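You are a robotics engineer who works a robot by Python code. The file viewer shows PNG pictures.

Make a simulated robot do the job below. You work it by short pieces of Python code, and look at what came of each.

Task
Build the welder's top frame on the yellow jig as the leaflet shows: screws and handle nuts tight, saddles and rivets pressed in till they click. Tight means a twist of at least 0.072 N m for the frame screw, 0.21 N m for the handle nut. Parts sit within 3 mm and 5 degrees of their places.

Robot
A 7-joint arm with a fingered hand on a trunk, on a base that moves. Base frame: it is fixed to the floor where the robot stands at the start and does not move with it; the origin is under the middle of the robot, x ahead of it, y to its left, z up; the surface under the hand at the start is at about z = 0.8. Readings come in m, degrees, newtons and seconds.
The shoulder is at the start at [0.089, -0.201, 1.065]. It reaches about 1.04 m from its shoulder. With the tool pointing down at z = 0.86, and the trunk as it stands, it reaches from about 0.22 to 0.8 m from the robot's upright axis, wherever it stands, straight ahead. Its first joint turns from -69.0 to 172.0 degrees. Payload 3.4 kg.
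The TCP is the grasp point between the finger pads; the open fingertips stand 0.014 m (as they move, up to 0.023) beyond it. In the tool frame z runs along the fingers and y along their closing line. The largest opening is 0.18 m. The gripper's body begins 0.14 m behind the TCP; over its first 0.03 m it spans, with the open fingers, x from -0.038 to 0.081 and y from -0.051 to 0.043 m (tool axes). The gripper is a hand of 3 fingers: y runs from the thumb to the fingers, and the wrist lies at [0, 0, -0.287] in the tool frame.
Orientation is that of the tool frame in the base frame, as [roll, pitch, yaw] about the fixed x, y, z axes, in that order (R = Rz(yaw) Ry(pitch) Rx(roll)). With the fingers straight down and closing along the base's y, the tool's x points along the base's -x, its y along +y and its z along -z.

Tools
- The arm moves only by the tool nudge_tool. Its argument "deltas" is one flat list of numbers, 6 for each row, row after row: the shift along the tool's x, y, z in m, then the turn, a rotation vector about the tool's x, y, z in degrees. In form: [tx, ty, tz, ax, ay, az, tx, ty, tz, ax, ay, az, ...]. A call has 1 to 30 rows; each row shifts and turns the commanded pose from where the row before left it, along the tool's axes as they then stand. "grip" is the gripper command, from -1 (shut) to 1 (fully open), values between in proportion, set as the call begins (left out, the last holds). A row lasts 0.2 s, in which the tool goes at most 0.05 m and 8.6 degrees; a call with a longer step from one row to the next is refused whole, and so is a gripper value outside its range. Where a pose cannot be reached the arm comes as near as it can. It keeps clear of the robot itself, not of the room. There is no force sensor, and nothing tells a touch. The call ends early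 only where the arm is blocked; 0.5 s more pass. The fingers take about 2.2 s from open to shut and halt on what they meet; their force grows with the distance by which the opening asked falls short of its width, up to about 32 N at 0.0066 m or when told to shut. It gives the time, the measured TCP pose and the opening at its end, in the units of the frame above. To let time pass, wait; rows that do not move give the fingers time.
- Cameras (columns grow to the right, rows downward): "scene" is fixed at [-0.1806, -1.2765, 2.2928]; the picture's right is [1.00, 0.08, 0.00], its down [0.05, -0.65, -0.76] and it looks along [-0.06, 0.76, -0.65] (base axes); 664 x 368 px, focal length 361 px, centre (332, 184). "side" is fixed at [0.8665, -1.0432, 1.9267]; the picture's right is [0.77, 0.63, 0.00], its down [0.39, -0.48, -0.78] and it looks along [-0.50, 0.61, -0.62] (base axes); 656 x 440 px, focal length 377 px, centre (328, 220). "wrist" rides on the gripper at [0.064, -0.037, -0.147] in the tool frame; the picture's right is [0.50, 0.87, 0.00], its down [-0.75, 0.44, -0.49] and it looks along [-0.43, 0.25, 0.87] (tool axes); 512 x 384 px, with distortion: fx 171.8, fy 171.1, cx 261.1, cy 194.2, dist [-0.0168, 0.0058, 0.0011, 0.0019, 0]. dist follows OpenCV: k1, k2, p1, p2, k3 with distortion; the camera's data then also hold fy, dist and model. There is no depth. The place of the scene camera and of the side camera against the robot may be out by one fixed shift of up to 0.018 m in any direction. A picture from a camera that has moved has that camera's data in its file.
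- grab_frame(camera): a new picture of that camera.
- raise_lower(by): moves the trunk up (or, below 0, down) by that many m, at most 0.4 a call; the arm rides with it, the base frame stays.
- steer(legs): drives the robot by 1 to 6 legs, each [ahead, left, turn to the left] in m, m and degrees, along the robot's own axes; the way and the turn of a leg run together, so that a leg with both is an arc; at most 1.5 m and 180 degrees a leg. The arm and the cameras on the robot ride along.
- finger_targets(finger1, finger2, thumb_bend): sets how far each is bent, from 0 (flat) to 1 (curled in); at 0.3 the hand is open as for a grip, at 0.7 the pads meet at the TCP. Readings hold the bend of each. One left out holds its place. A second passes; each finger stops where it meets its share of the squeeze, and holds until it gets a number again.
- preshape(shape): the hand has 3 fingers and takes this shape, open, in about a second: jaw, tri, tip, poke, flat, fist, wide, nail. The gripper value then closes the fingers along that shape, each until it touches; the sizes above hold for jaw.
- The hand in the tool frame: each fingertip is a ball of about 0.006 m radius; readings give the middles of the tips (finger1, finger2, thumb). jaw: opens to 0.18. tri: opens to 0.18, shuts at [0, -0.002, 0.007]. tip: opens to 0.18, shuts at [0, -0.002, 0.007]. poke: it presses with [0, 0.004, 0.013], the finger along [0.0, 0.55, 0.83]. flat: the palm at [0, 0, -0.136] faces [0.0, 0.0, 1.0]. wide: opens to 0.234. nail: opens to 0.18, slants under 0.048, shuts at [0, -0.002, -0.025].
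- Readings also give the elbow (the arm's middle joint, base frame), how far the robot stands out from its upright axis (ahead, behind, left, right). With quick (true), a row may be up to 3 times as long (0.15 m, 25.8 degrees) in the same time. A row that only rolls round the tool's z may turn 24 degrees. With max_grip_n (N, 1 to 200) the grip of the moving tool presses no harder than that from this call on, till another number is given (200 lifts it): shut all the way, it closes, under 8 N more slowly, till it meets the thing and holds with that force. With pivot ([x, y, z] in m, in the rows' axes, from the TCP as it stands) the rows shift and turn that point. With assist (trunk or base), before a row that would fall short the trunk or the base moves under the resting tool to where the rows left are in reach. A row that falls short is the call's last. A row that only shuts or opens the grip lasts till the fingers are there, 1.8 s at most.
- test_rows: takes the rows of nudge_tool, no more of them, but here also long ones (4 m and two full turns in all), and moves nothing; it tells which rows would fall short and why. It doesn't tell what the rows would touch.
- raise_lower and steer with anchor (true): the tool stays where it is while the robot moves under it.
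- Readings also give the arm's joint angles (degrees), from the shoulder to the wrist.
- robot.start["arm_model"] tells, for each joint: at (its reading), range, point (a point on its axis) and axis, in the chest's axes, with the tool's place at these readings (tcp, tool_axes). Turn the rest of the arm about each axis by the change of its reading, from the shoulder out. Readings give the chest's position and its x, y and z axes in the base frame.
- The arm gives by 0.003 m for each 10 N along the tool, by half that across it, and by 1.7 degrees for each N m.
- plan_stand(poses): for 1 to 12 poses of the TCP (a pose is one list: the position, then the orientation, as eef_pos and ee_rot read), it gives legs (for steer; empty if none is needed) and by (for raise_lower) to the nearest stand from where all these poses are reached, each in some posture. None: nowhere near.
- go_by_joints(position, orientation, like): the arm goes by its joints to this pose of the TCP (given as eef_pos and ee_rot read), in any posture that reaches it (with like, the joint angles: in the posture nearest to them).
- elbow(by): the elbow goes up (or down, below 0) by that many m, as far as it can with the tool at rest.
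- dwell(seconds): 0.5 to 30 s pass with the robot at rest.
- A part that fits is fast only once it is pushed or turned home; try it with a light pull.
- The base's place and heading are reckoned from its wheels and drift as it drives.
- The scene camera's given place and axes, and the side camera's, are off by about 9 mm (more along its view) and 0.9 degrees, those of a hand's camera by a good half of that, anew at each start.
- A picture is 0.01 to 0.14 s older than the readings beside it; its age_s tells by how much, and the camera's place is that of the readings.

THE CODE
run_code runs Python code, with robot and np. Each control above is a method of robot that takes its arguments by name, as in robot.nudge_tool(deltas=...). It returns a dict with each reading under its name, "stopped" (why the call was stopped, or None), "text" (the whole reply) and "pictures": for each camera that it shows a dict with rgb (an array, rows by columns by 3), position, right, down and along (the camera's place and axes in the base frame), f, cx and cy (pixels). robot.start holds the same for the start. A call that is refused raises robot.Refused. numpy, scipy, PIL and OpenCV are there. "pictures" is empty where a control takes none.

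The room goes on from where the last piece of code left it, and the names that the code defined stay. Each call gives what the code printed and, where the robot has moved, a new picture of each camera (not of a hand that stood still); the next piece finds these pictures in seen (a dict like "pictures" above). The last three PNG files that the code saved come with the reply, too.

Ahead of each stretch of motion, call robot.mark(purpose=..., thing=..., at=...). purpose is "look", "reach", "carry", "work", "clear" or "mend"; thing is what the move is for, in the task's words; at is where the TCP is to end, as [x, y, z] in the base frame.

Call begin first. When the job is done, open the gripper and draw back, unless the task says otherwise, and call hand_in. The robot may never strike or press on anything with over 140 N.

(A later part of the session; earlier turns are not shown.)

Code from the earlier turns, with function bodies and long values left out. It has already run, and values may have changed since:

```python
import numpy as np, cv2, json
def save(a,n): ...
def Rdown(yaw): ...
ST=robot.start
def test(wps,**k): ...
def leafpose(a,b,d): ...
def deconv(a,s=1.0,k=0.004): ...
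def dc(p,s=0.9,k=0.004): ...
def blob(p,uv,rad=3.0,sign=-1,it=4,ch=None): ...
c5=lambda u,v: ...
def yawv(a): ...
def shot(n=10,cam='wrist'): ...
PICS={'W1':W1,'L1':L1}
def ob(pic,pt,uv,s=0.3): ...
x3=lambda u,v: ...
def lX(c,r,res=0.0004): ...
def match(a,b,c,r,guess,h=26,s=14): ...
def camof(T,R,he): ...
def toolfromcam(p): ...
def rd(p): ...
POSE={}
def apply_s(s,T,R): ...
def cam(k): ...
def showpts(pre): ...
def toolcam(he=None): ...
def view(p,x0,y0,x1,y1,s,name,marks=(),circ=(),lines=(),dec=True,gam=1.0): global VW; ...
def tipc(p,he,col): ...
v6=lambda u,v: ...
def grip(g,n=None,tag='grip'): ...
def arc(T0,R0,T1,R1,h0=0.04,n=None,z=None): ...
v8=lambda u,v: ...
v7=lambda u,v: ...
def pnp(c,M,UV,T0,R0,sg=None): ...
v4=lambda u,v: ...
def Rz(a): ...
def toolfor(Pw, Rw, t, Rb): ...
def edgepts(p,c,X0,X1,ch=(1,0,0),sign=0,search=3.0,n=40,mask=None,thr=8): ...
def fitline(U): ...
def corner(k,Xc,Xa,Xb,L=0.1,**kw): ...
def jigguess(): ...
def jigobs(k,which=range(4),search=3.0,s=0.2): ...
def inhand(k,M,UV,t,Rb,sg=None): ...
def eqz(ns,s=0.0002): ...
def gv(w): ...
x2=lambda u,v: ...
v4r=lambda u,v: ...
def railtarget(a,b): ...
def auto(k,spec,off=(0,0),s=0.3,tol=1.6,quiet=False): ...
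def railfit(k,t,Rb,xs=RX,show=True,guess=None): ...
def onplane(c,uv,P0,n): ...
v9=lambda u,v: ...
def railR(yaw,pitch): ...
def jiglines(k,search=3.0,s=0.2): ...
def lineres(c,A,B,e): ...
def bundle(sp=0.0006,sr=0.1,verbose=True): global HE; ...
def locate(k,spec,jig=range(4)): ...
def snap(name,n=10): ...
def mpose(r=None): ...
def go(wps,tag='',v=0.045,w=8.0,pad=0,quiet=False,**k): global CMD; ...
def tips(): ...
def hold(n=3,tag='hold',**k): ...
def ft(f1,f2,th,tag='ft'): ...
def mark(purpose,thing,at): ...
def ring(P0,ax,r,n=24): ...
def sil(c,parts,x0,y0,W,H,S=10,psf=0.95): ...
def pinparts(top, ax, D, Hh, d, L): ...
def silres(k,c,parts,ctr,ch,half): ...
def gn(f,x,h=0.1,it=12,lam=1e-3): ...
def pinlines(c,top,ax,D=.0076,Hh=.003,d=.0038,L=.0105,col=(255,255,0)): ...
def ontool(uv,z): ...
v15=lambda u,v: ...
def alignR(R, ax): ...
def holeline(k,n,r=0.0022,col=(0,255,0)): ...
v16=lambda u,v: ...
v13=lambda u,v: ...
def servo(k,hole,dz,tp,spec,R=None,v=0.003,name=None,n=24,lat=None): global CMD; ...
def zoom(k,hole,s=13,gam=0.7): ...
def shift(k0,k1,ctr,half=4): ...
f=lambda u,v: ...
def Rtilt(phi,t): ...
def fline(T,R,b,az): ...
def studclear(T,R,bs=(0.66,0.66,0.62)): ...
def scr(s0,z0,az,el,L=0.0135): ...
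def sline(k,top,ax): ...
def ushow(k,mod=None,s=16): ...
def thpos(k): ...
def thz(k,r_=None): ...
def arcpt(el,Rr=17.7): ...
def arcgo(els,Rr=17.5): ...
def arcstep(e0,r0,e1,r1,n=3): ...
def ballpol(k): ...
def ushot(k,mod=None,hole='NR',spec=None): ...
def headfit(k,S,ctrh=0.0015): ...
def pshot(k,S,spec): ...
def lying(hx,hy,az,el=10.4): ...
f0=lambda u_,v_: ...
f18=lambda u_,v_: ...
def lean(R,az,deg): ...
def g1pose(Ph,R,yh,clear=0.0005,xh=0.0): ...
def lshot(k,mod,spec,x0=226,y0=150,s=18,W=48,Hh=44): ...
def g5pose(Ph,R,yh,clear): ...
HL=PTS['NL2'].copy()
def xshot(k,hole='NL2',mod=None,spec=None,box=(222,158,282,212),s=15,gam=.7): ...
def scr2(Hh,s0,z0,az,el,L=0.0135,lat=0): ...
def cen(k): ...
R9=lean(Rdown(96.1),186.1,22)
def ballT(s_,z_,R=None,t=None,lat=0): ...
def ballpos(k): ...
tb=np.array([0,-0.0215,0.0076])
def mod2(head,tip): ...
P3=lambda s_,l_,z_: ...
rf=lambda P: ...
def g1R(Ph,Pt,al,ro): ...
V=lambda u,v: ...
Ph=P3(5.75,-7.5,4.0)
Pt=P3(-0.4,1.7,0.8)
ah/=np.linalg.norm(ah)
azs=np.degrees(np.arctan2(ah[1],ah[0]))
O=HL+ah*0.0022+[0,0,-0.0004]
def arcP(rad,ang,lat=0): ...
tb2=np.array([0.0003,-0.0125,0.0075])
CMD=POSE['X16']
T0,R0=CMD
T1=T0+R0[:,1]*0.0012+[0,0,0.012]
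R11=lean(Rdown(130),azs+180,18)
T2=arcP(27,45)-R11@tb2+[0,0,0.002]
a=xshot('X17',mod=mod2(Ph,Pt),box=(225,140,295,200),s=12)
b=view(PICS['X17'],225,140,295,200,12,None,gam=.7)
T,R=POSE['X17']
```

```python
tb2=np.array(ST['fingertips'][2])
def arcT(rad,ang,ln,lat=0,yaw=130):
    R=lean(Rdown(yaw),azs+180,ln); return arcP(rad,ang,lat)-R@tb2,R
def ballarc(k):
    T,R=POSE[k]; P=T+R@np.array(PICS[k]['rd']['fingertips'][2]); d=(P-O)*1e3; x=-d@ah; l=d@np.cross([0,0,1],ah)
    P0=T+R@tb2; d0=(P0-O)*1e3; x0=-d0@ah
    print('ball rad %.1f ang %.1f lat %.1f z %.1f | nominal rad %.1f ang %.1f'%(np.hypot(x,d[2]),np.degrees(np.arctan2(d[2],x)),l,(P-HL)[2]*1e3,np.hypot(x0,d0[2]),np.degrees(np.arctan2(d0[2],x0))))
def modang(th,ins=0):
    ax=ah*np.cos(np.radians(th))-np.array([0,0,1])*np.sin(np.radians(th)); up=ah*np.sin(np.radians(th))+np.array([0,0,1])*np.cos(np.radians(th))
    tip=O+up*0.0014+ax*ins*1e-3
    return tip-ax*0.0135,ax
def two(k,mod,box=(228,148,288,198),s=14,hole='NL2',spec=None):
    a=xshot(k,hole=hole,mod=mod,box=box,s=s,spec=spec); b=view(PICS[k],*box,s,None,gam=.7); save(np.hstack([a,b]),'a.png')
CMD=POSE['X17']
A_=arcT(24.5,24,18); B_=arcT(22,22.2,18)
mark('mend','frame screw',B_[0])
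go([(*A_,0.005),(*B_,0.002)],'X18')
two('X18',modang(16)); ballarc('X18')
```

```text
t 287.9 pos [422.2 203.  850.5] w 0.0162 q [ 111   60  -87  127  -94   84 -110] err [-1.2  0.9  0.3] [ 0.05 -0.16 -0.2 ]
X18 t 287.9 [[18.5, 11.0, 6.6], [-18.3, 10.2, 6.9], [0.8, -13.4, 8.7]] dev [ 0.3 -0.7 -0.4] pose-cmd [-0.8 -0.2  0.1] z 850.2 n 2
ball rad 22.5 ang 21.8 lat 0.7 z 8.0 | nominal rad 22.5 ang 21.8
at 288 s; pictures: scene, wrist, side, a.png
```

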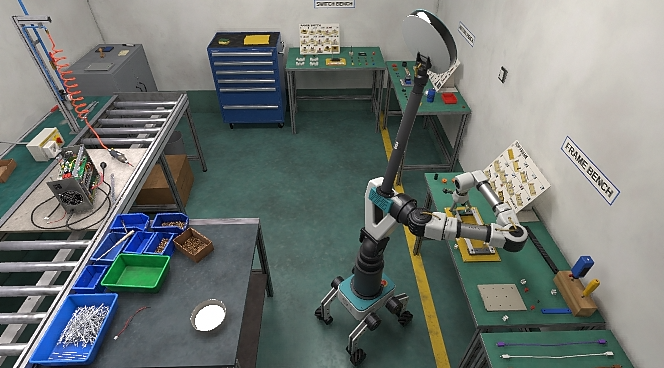

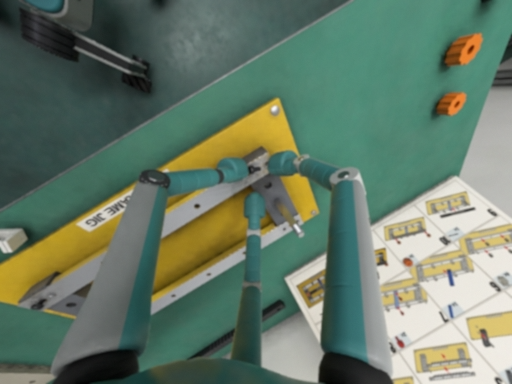

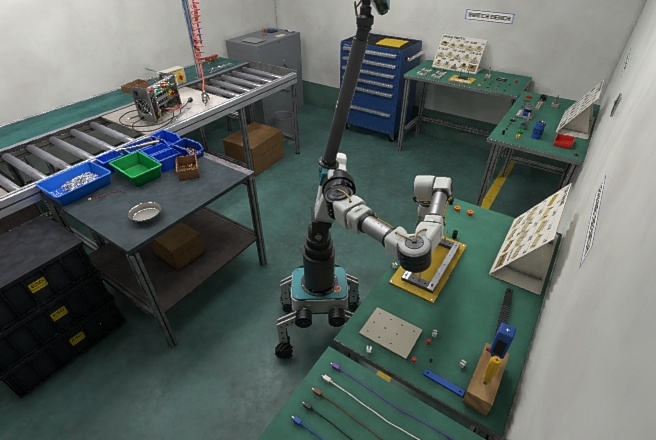

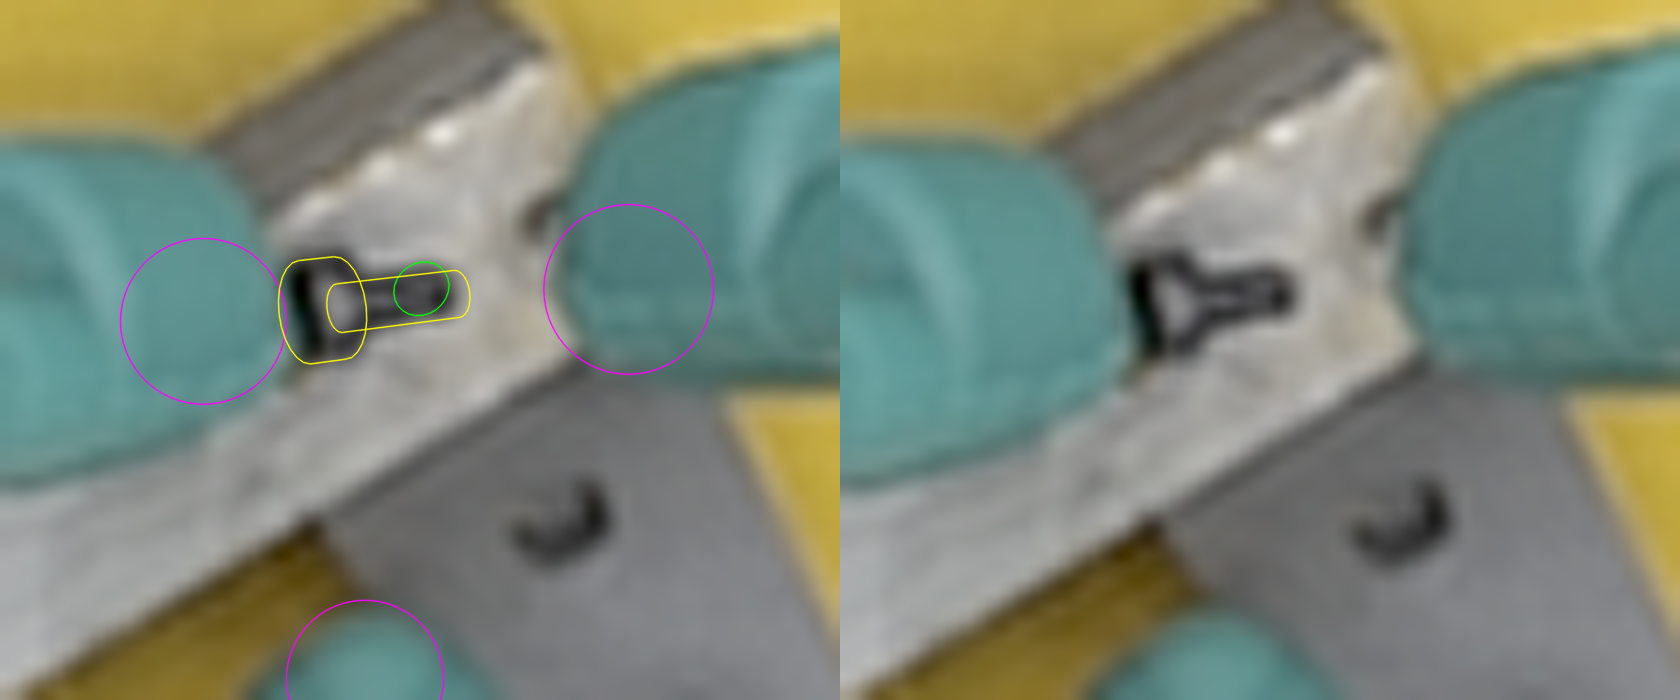

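```python
CMD=POSE['X18']
A_=arcT(19.0,26.0,18)
go([(*A_,0.0012)],'X19')
two('X19',modang(16)); ballarc('X19')
```

```text
t 289.0 pos [425.  204.9 851. ] w 0.0163 q [ 111   60  -87  126  -94   83 -112] err [ 0.1 -0.1  0.8] [-0.    0.06  0.22]
X19 t 289.0 [[18.5, 11.0, 6.6], [-18.3, 10.2, 6.9], [0.8, -13.4, 8.7]] dev [0.3 0.5 0.1] pose-cmd [ 0.3 -0.2  0.1] z 850.3 n 2
ball rad 19.1 ang 26.3 lat -0.4 z 8.1 | nominal rad 19.1 ang 26.3
at 289 s; pictures: scene, wrist, side, a.png
```

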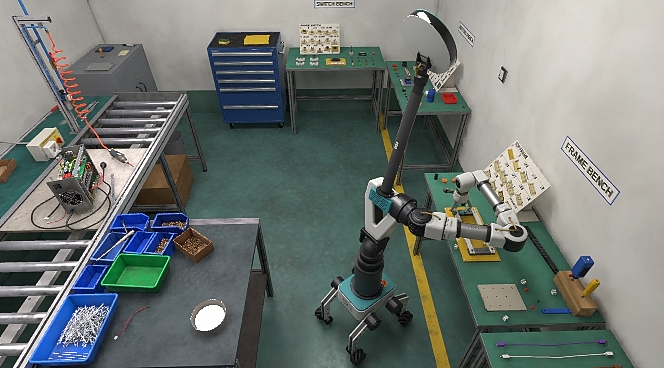

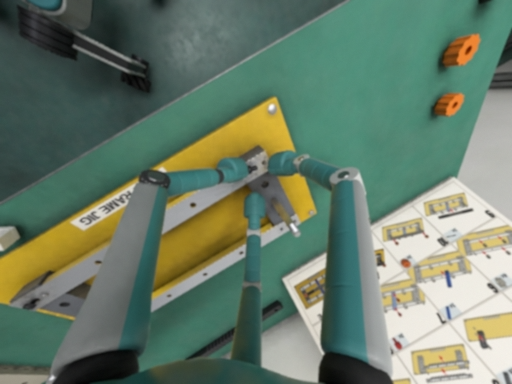

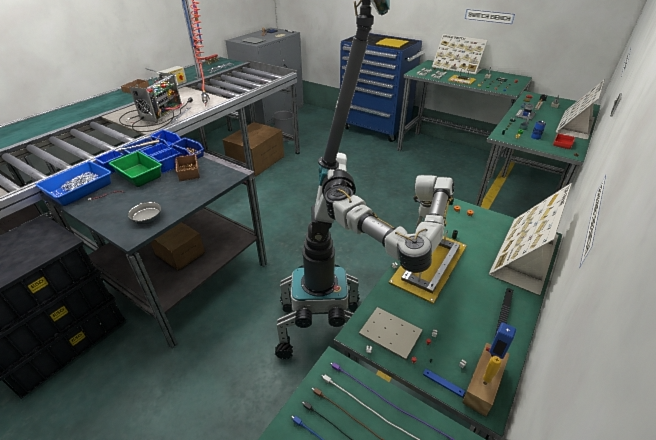

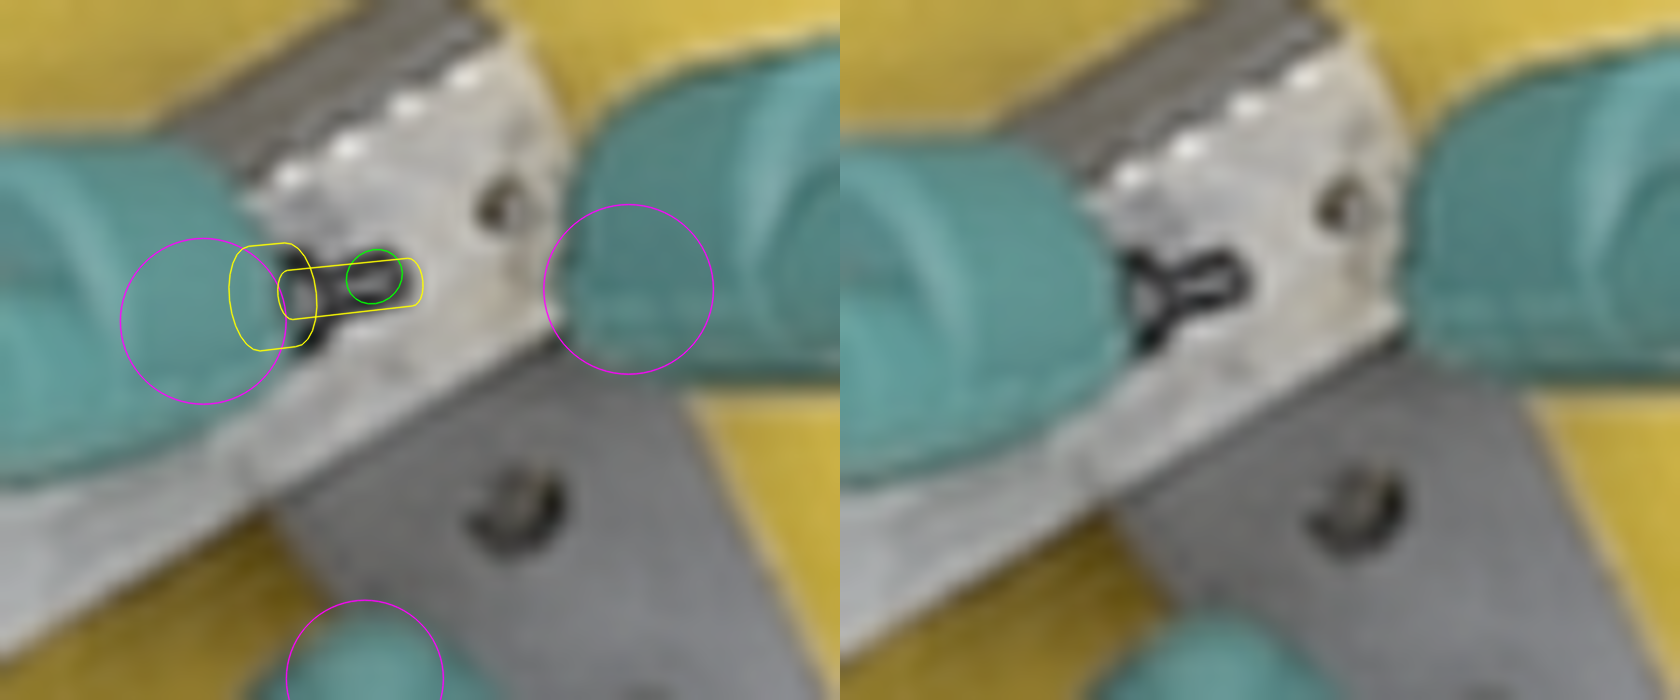

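```python
CMD=POSE['X19']
go([(*arcT(18.8,32,16.5),0.0015),(*arcT(18.6,38,15),0.0015)],'X20')
two('X20',modang(34,-0.6)); ballarc('X20')
```

```text
t 290.2 pos [426.9 207.2 852.2] w 0.0159 q [ 111   58  -87  123  -92   86 -112] err [ 0.5 -0.5 -0.7] [-0.07 -0.01 -0.18]
X20 t 290.2 [[18.5, 11.0, 6.6], [-18.3, 10.2, 6.9], [0.8, -13.4, 8.7]] dev [ 0.2  0.3 -0. ] pose-cmd [ 0.1  0.2 -0.3] z 852.6 n 2
ball rad 18.2 ang 37.8 lat -0.0 z 10.8 | nominal rad 18.2 ang 37.8
at 291 s; pictures: scene, wrist, side, a.png
```

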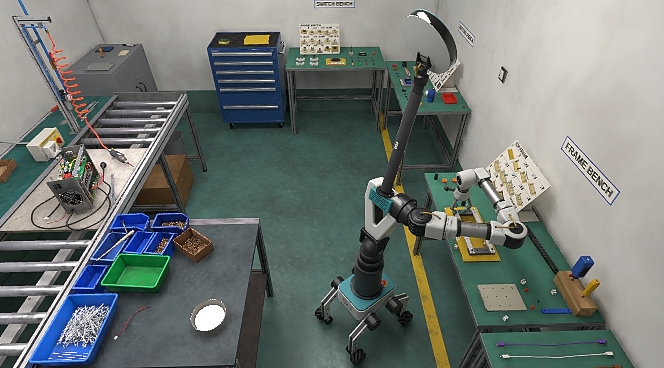

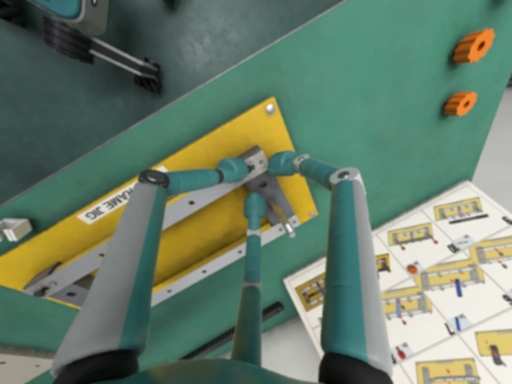

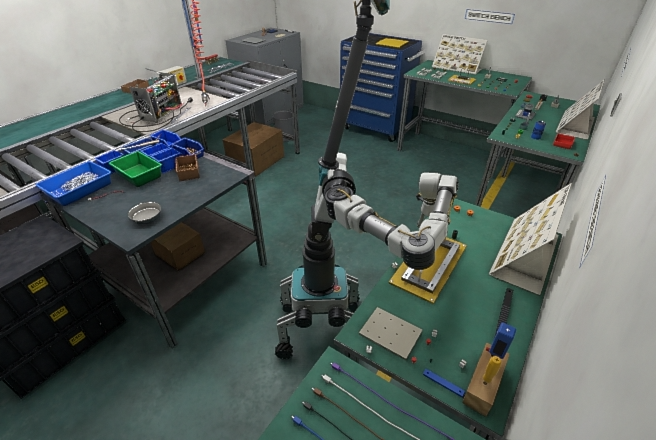

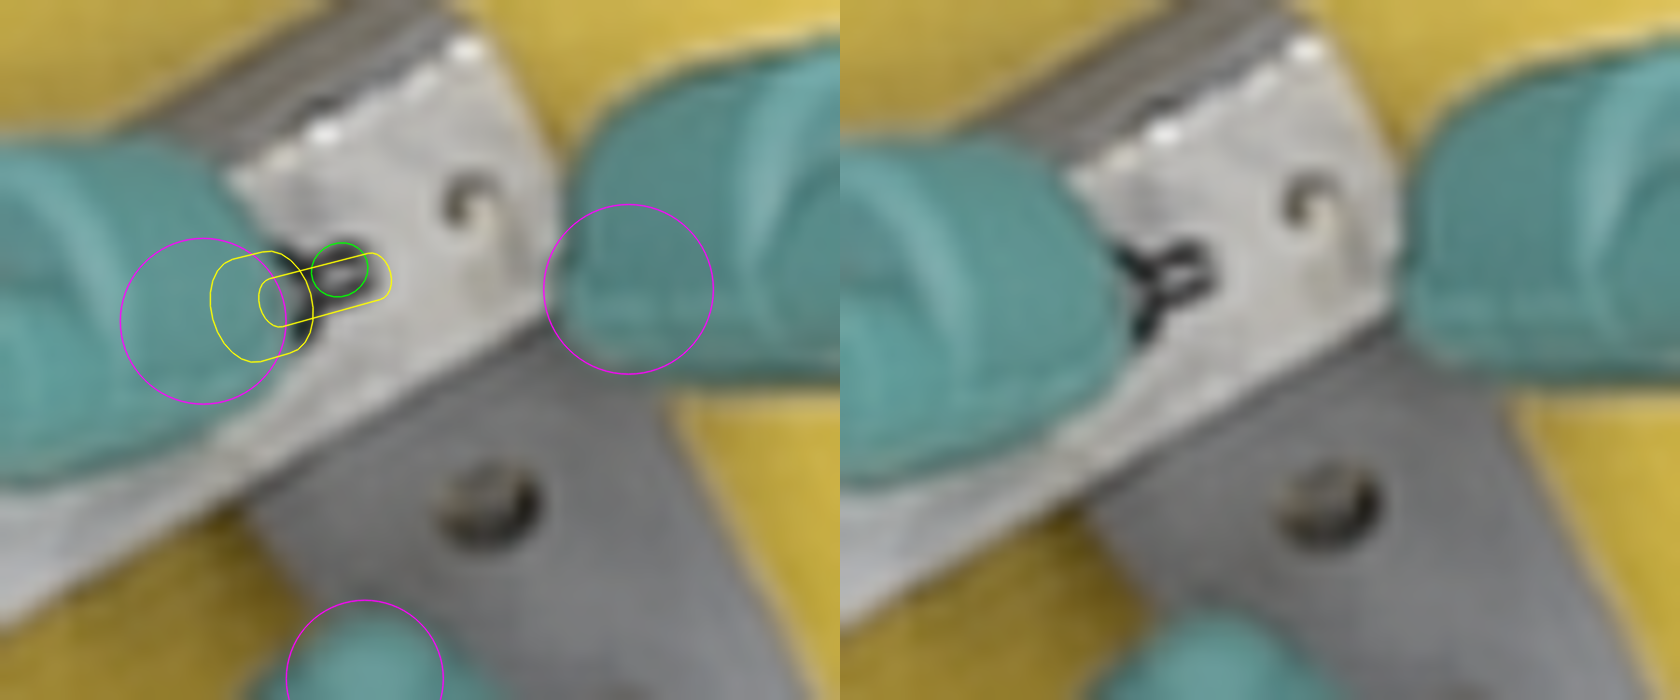

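```python
CMD=POSE['X20']
go([(*arcT(18.3,45,13),0.0015),(*arcT(18.2,52,11),0.0015)],'X21')
two('X21',modang(52,-0.3)); ballarc('X21')
```

```text
t 291.9 pos [428.6 211.1 854.2] w 0.0159 q [ 111   55  -87  119  -89   88 -114] err [ 0.3 -0.4 -0.8] [0.01 0.02 0.04]
X21 t 291.9 [[18.5, 11.0, 6.6], [-18.3, 10.2, 6.9], [0.8, -13.4, 8.7]] dev [-0.3  0.4  0.5] pose-cmd [ 0.  -0.  -0.1] z 854.9 n 3
ball rad 18.1 ang 51.7 lat -0.0 z 13.8 | nominal rad 18.1 ang 51.7
at 292 s; pictures: scene, wrist, side, a.png
```

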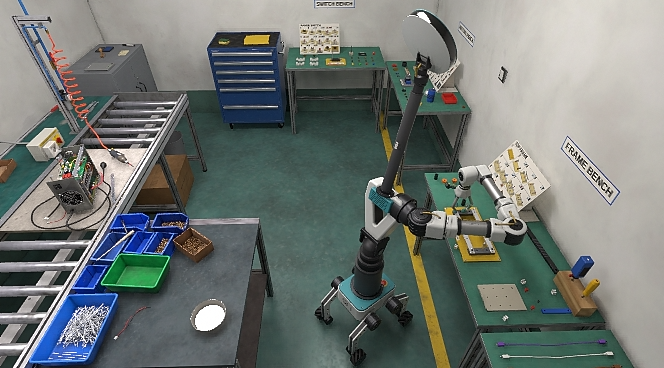

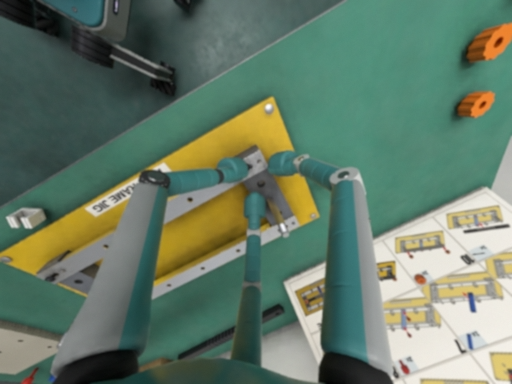

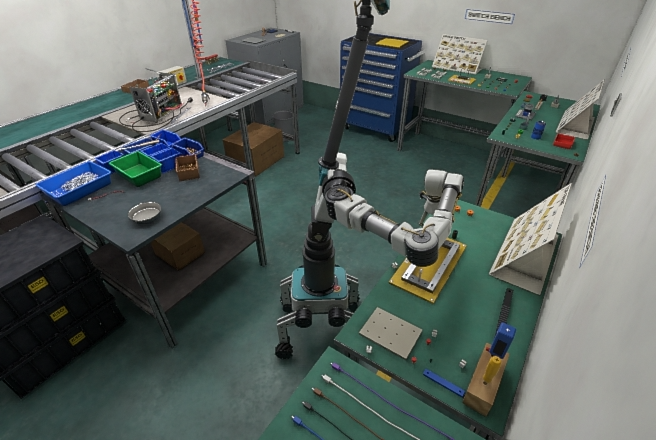

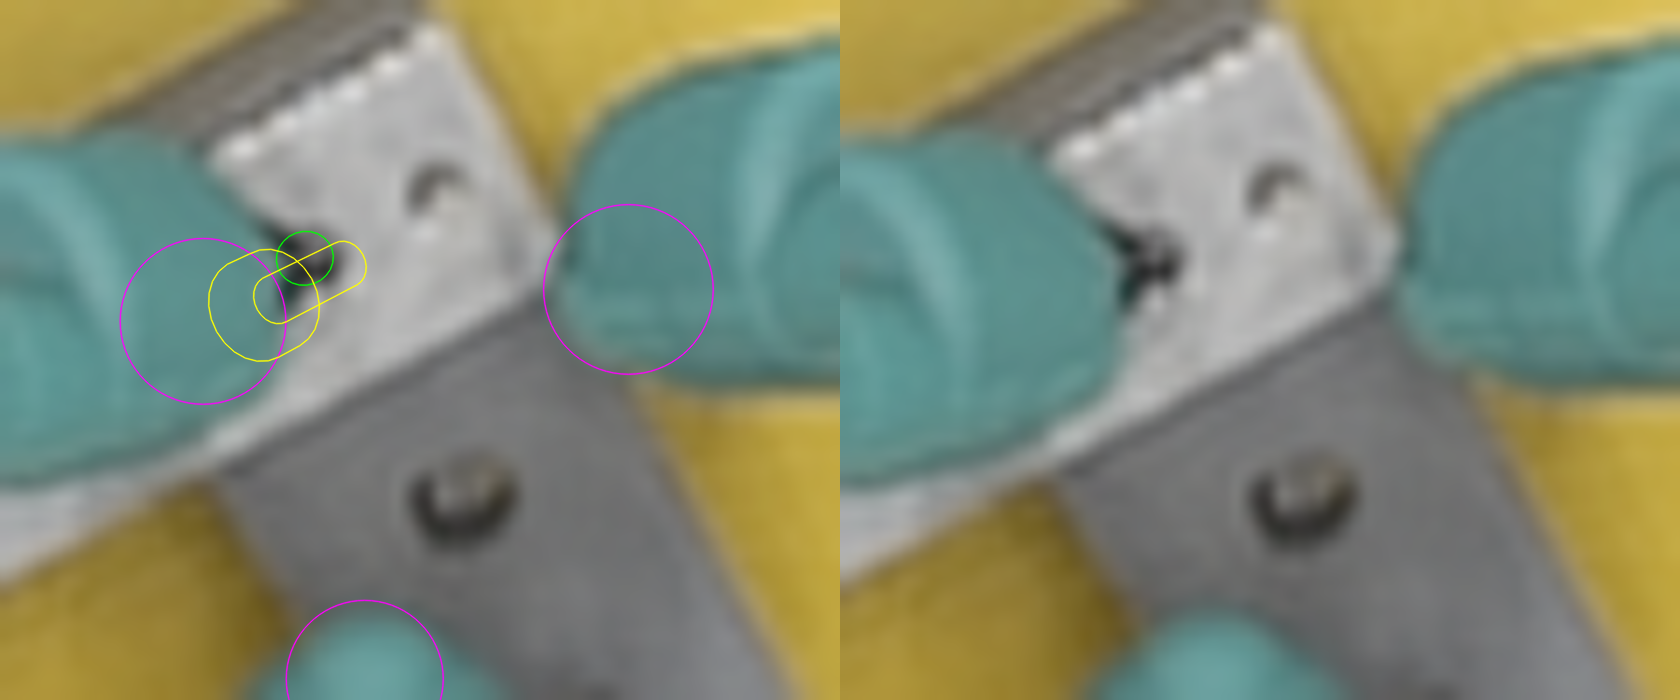

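```python
def modne(th,L,az=None,lat=0,H=None,r=0.0022):
    H=HL if H is None else H
    a_=ah if az is None else np.array([np.cos(np.radians(az)),np.sin(np.radians(az)),0])
    ax=a_*np.cos(np.radians(th))-np.array([0,0,1])*np.sin(np.radians(th)); up=a_*np.sin(np.radians(th))+np.array([0,0,1])*np.cos(np.radians(th))
    tip=H-a_*r+up*0.0018+ax*L*1e-3
    return tip-ax*0.0135,ax
box=(240,157,260,177)
ims=[view(PICS['X21'],*box,21,None,gam=.6)]
for th,L in ((30,3.8),(42,3.5),(52,3),(45,5),(55,5),(65,5),(35,5.5)):
    a=view(PICS['X21'],*box,21,None,gam=.6,lines=holeline('X21','NL2')+sline('X21',*modne(th,L))); cv2.putText(a,f'{th},{L}',(5,25),0,.8,(255,255,255),2); ims.append(a)
save(np.vstack([np.hstack(ims[:4]),np.hstack(ims[4:])]),'a.png')
ims=[view(PICS['X20'],*box,21,None,gam=.6)]
for th,L in ((25,3.9),(34,3.8),(42,3.5)):
    a=view(PICS['X20'],*box,21,None,gam=.6,lines=holeline('X20','NL2')+sline('X20',*modne(th,L))); cv2.putText(a,f'{th},{L}',(5,25),0,.8,(255,255,255),2); ims.append(a)
save(np.hstack(ims),'b.png')
```

```text
at 292 s; pictures: a.png, b.png
```

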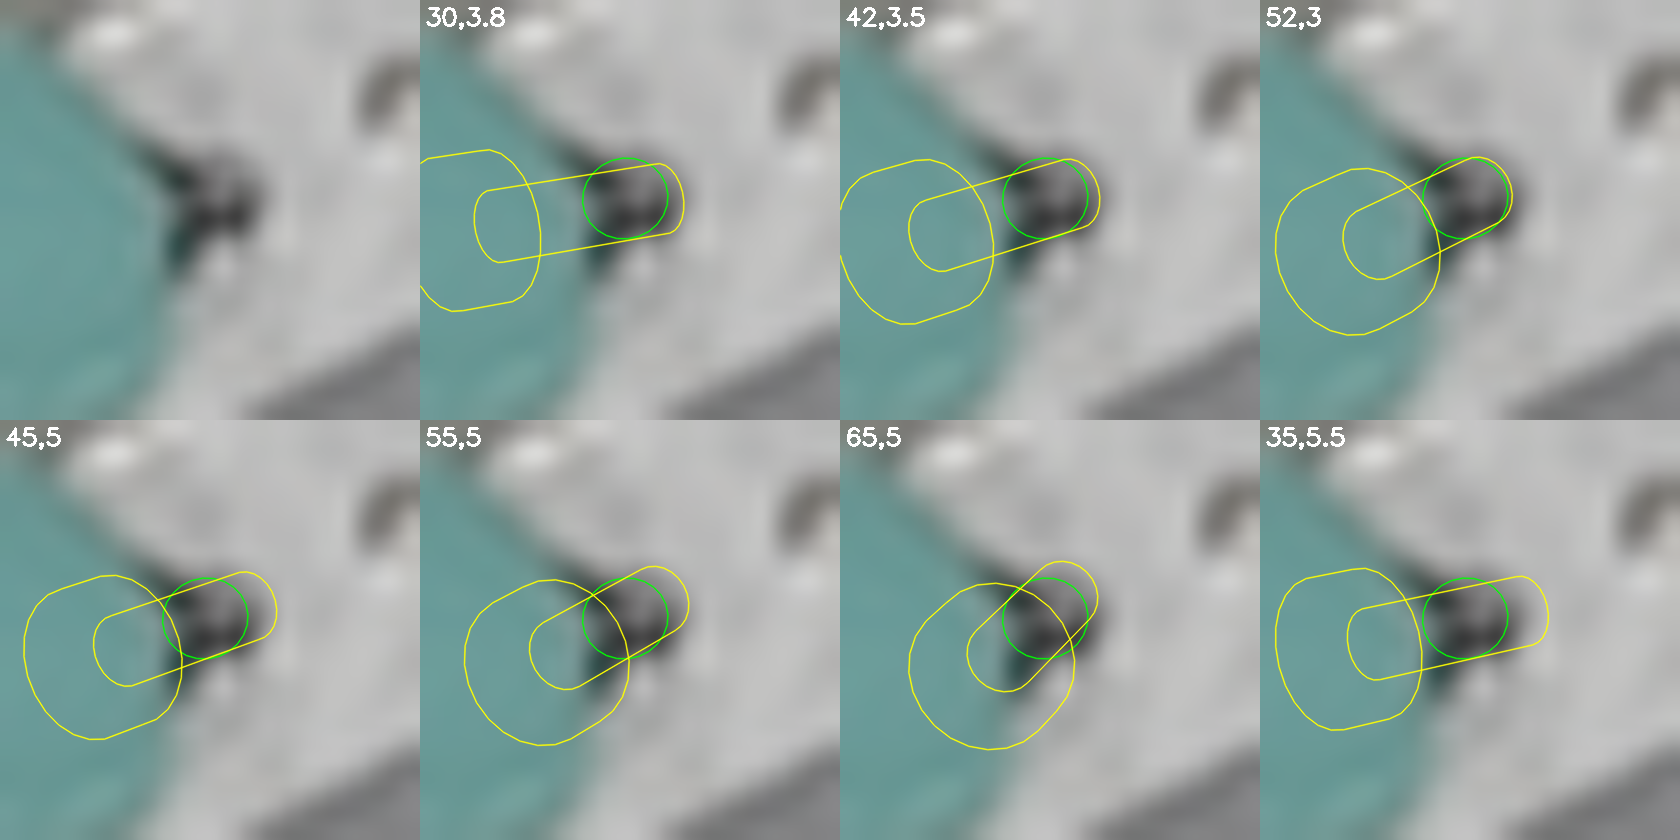

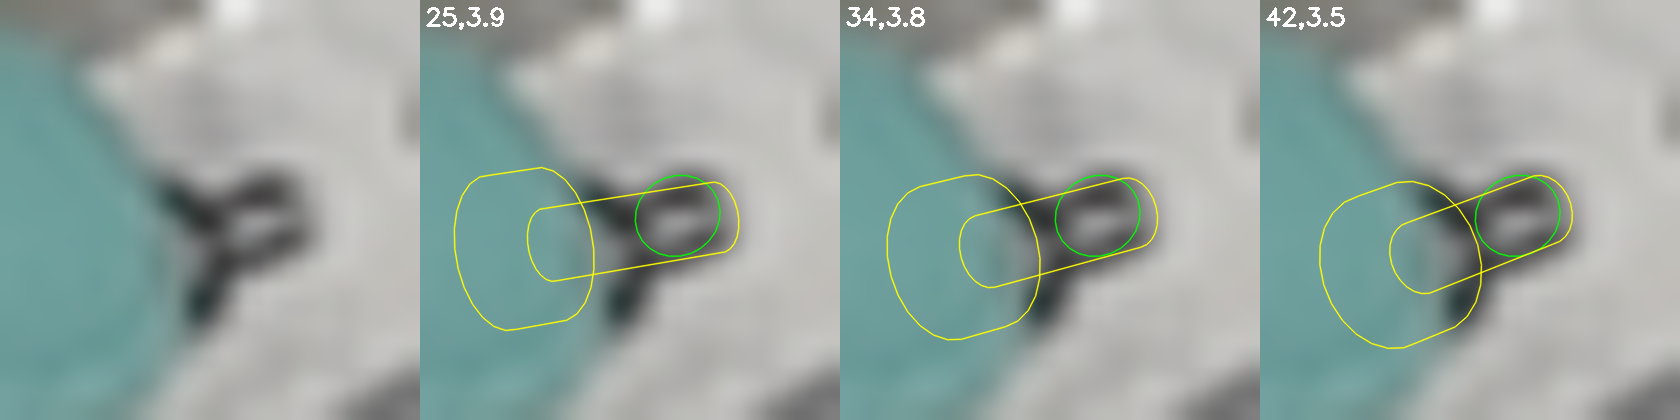

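```python
CMD=POSE['X21']
go([(*arcT(16.6,55.5,10,lat=0.0),0.001)],'X22')
two('X22',modne(58,5)); ballarc('X22')
def hyp(k,hs,box=(238,157,258,177),name='b.png',hole='NL2',gam=.6):
    ims=[view(PICS[k],*box,21,None,gam=gam)]
    for h in hs:
        a=view(PICS[k],*box,21,None,gam=gam,lines=holeline(k,hole)+sline(k,*modne(*h))); cv2.putText(a,str(h[:3]),(5,25),0,.8,(255,255,255),2); ims.append(a)
    save(np.hstack(ims) if len(ims)<=4 else np.vstack([np.hstack(ims[:4]),np.hstack(ims[4:])]),name)
hyp('X22',[(50,5.5),(60,5),(70,5)])
```

```text
t 292.8 pos [429.5 215.2 854.4] w 0.0159 q [ 111   55  -87  118  -89   89 -114] err [0.2 1.9 0.2] [ 0.35 -0.25 -0.13]
X22 t 292.8 [[18.5, 11.0, 6.6], [-18.3, 10.2, 6.9], [0.8, -13.4, 8.7]] dev [ 0.4 -0.9 -0.2] pose-cmd [0.4 0.2 0.3] z 854.4 n 3
ball rad 16.5 ang 57.1 lat -0.3 z 13.5 | nominal rad 16.5 ang 57.1
at 293 s; pictures: scene, wrist, side, a.png, b.png
```

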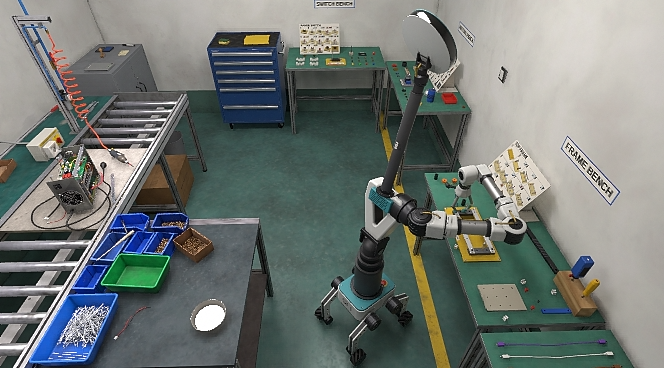

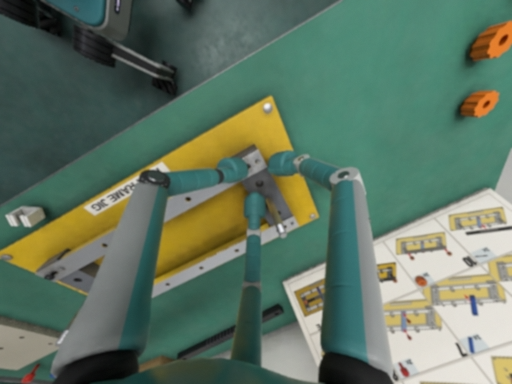

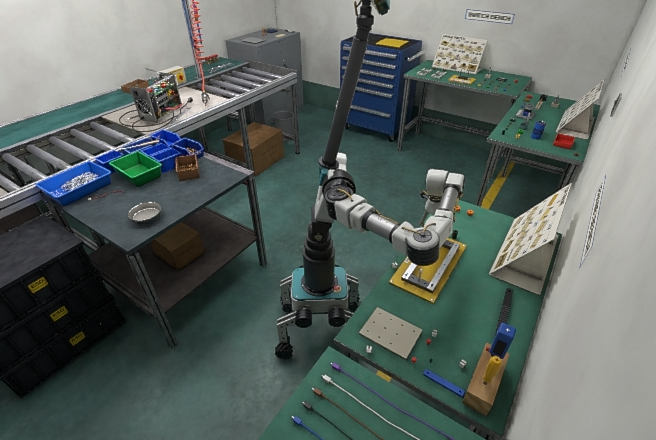

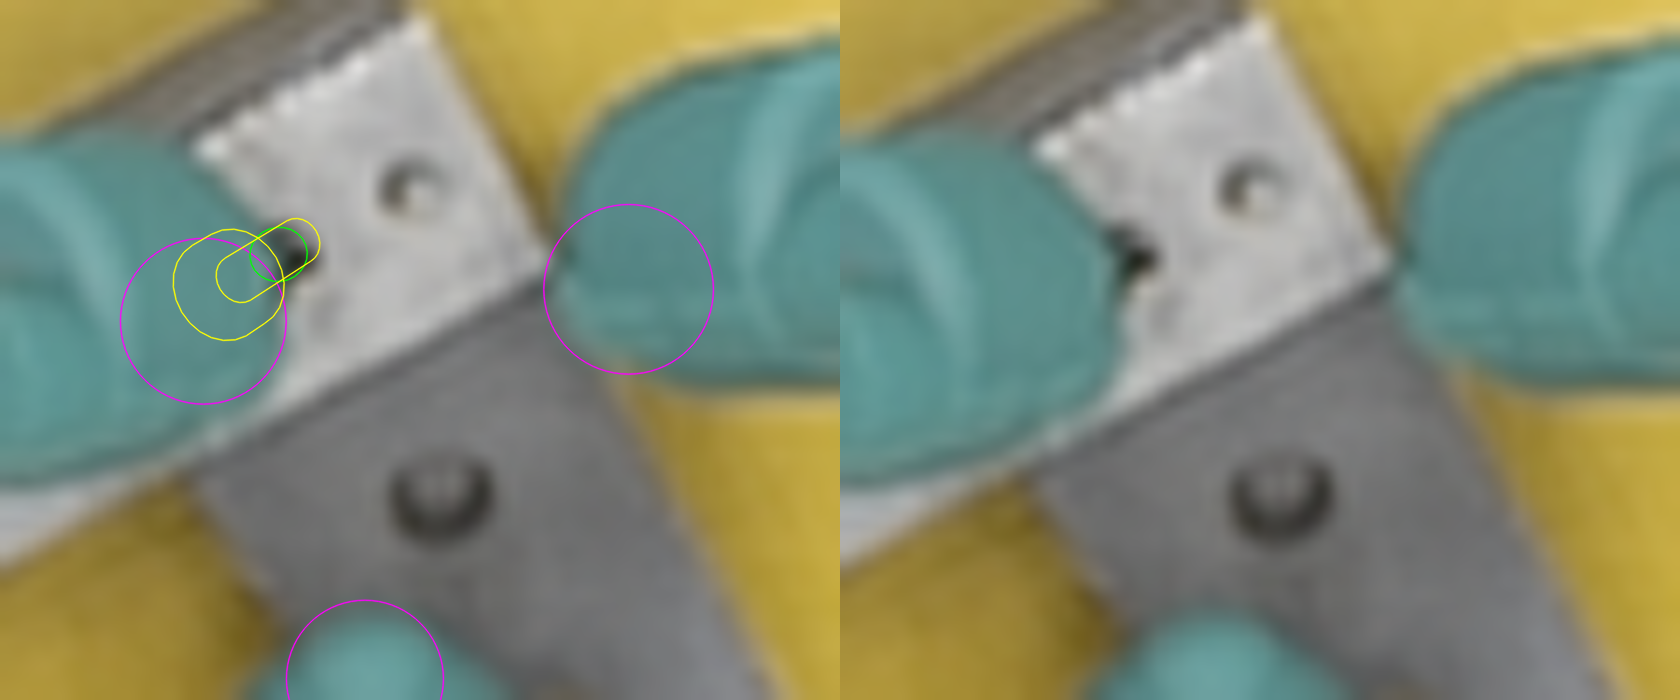

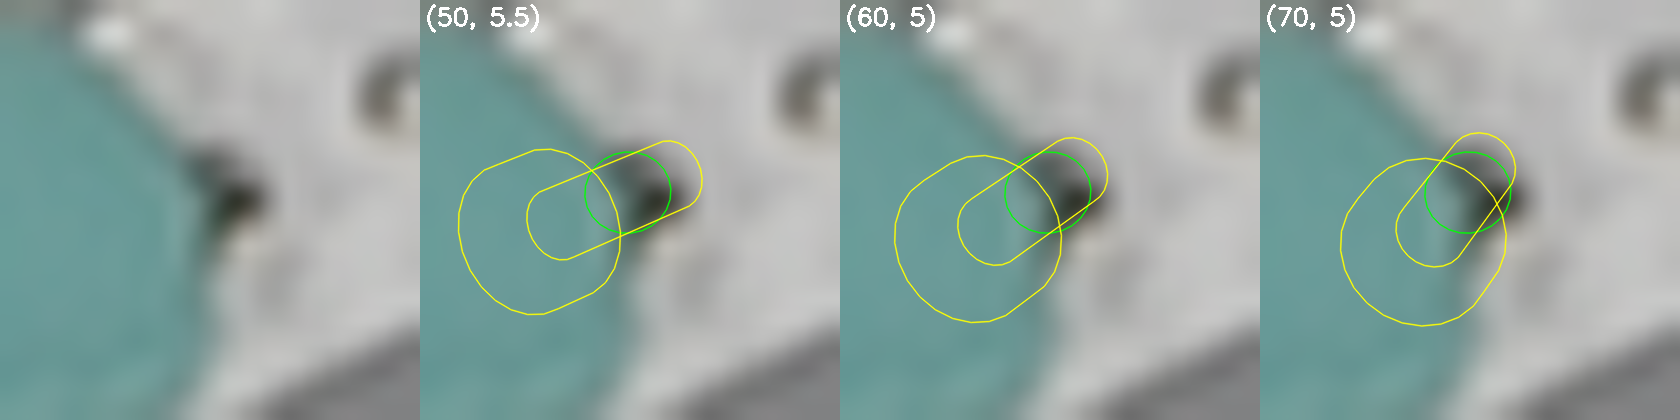

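```python
def xzT(x,z,ln,lat=0,yaw=130):
    R=lean(Rdown(yaw),azs+180,ln); return HL+ah*x*1e-3+[0,0,z*1e-3]+np.cross([0,0,1],ah)*lat*1e-3-R@tb2,R
def ballxz(k):
    T,R=POSE[k]; d=(T+R@np.array(PICS[k]['rd']['fingertips'][2])-HL)*1e3; print('ball x,lat,z',np.round([d@ah,d@np.cross([0,0,1],ah),d[2]],1))
CMD=POSE['X22']; ballxz('X22')
go([(*xzT(-4.8,12.6,9),0.001)],'X23')
two('X23',modne(70,6)); ballxz('X23')
hyp('X23',[(55,5),(68,5.5),(80,6)])
```

```text
ball x,lat,z [-6.7 -0.3 13.5]
t 293.9 pos [430.2 215.4 853.1] w 0.0159 q [ 111   54  -88  116  -88   89 -115] err [-0.3 -0.1 -0.2] [-0.18  0.18  0.27]
X23 t 293.9 [[18.5, 11.0, 6.6], [-18.3, 10.2, 6.9], [0.8, -13.4, 8.7]] dev [-0.3  0.9 -0.5] pose-cmd [-0.5  0.4 -0.3] z 853.0 n 3
ball x,lat,z [-4.8  0.5 12.3]
at 294 s; pictures: scene, wrist, side, a.png, b.png
```

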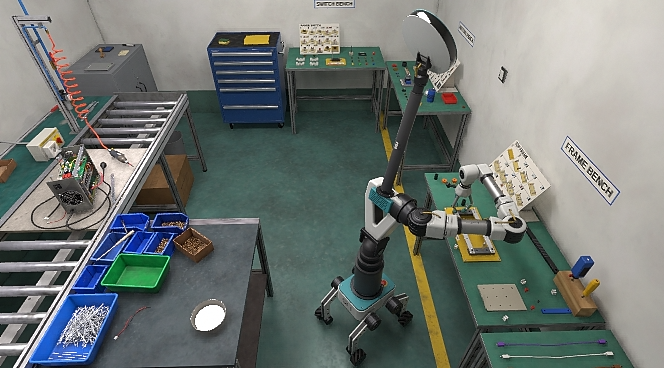

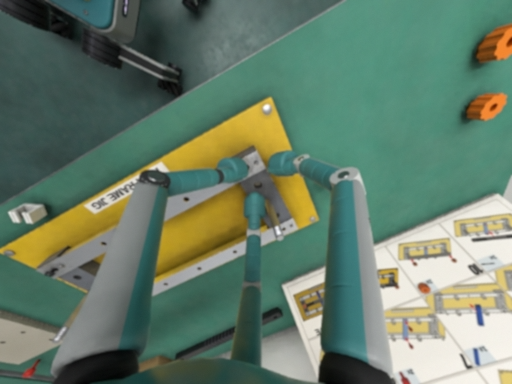

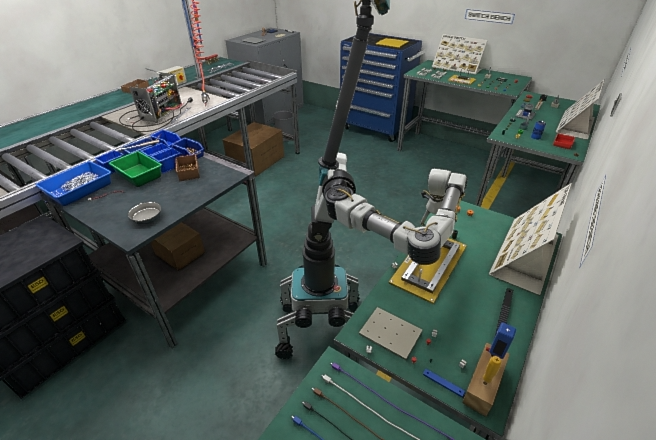

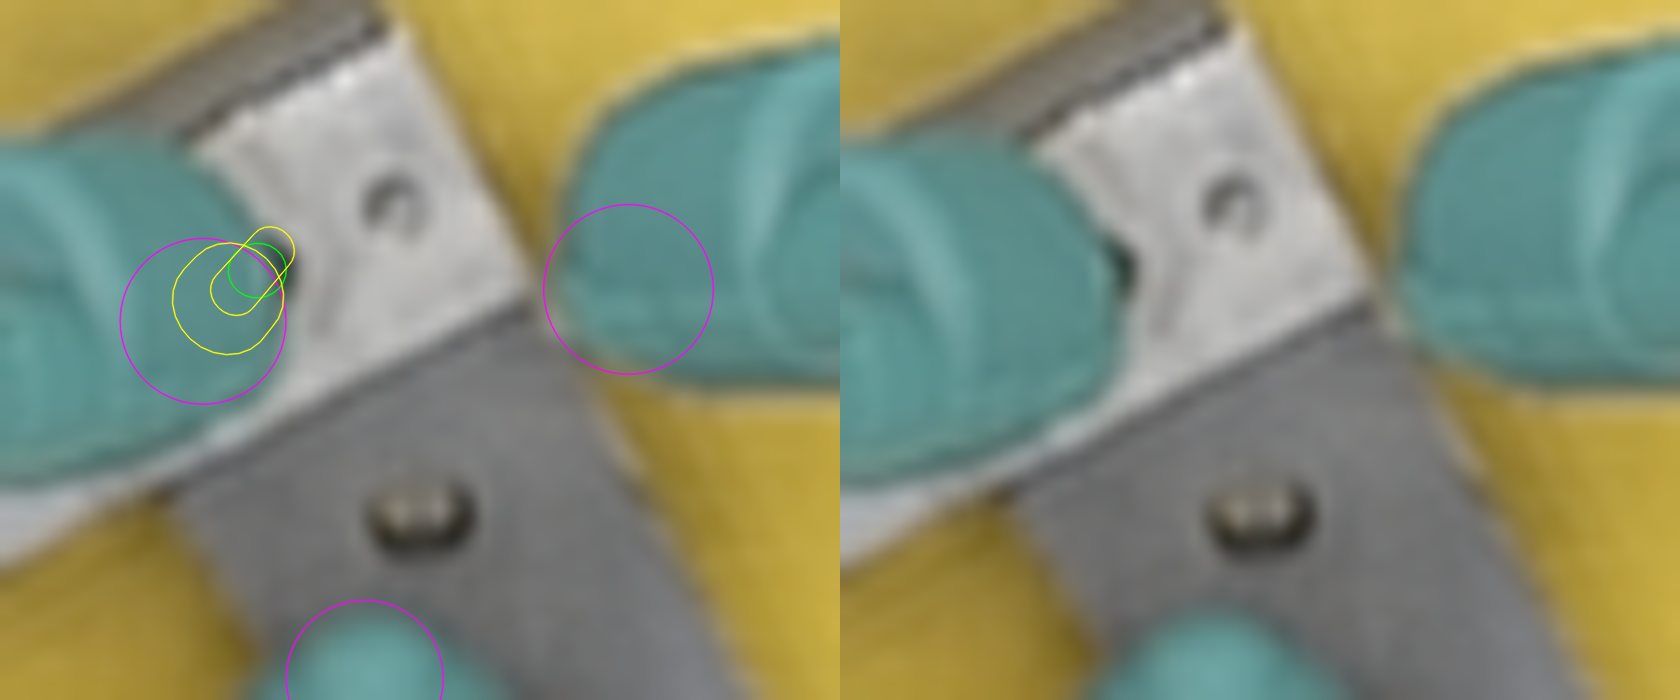

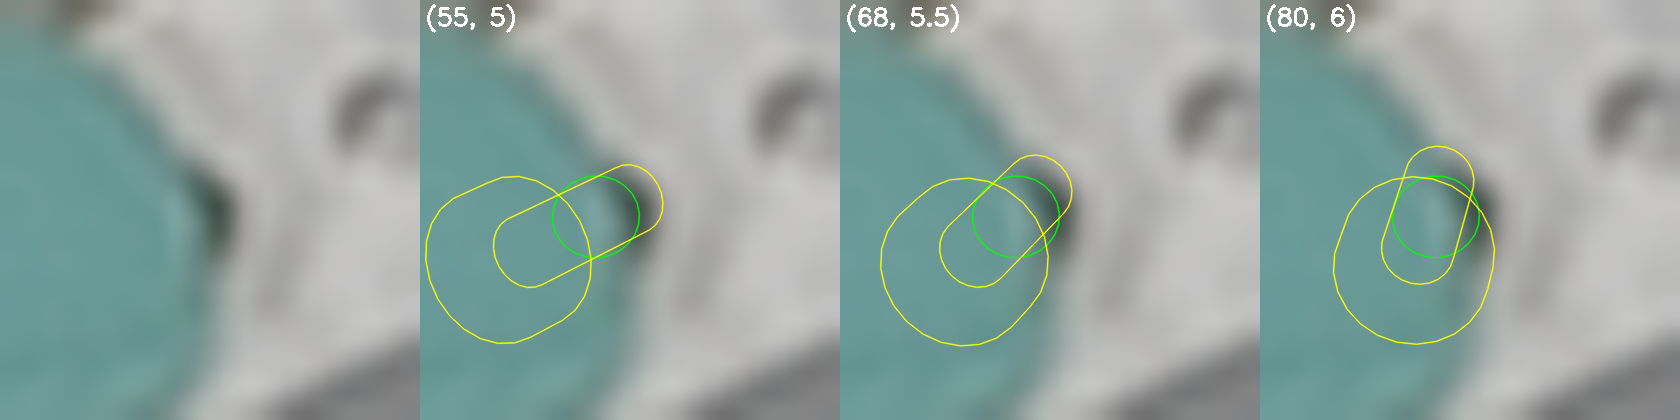

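```python
CMD=POSE['X23']
go([(*xzT(-5,17.5,8),0.0025),(*xzT(-17,17,4,lat=5.0,yaw=115),0.005,5)],'X24')
two('X24',modne(70,6)); ballxz('X24')
hyp('X24',[(55,5),(68,5.5),(80,6)],box=(243,155,263,175))
```

```text
t 295.7 pos [422.5 204.8 855.8] w 0.0159 q [ 113   52  -90  115  -84   92 -100] err [ 0.   0.1 -0.9] [-0.33 -0.04  0.04]
X24 t 295.7 [[18.5, 11.0, 6.6], [-18.3, 10.2, 6.9], [0.8, -13.4, 8.7]] dev [-0.2  0.1  0.5] pose-cmd [-0.1 -0.6  0.2] z 856.8 n 3
ball x,lat,z [-17.6   4.7  17.2]
at 296 s; pictures: scene, wrist, side, a.png, b.png
```

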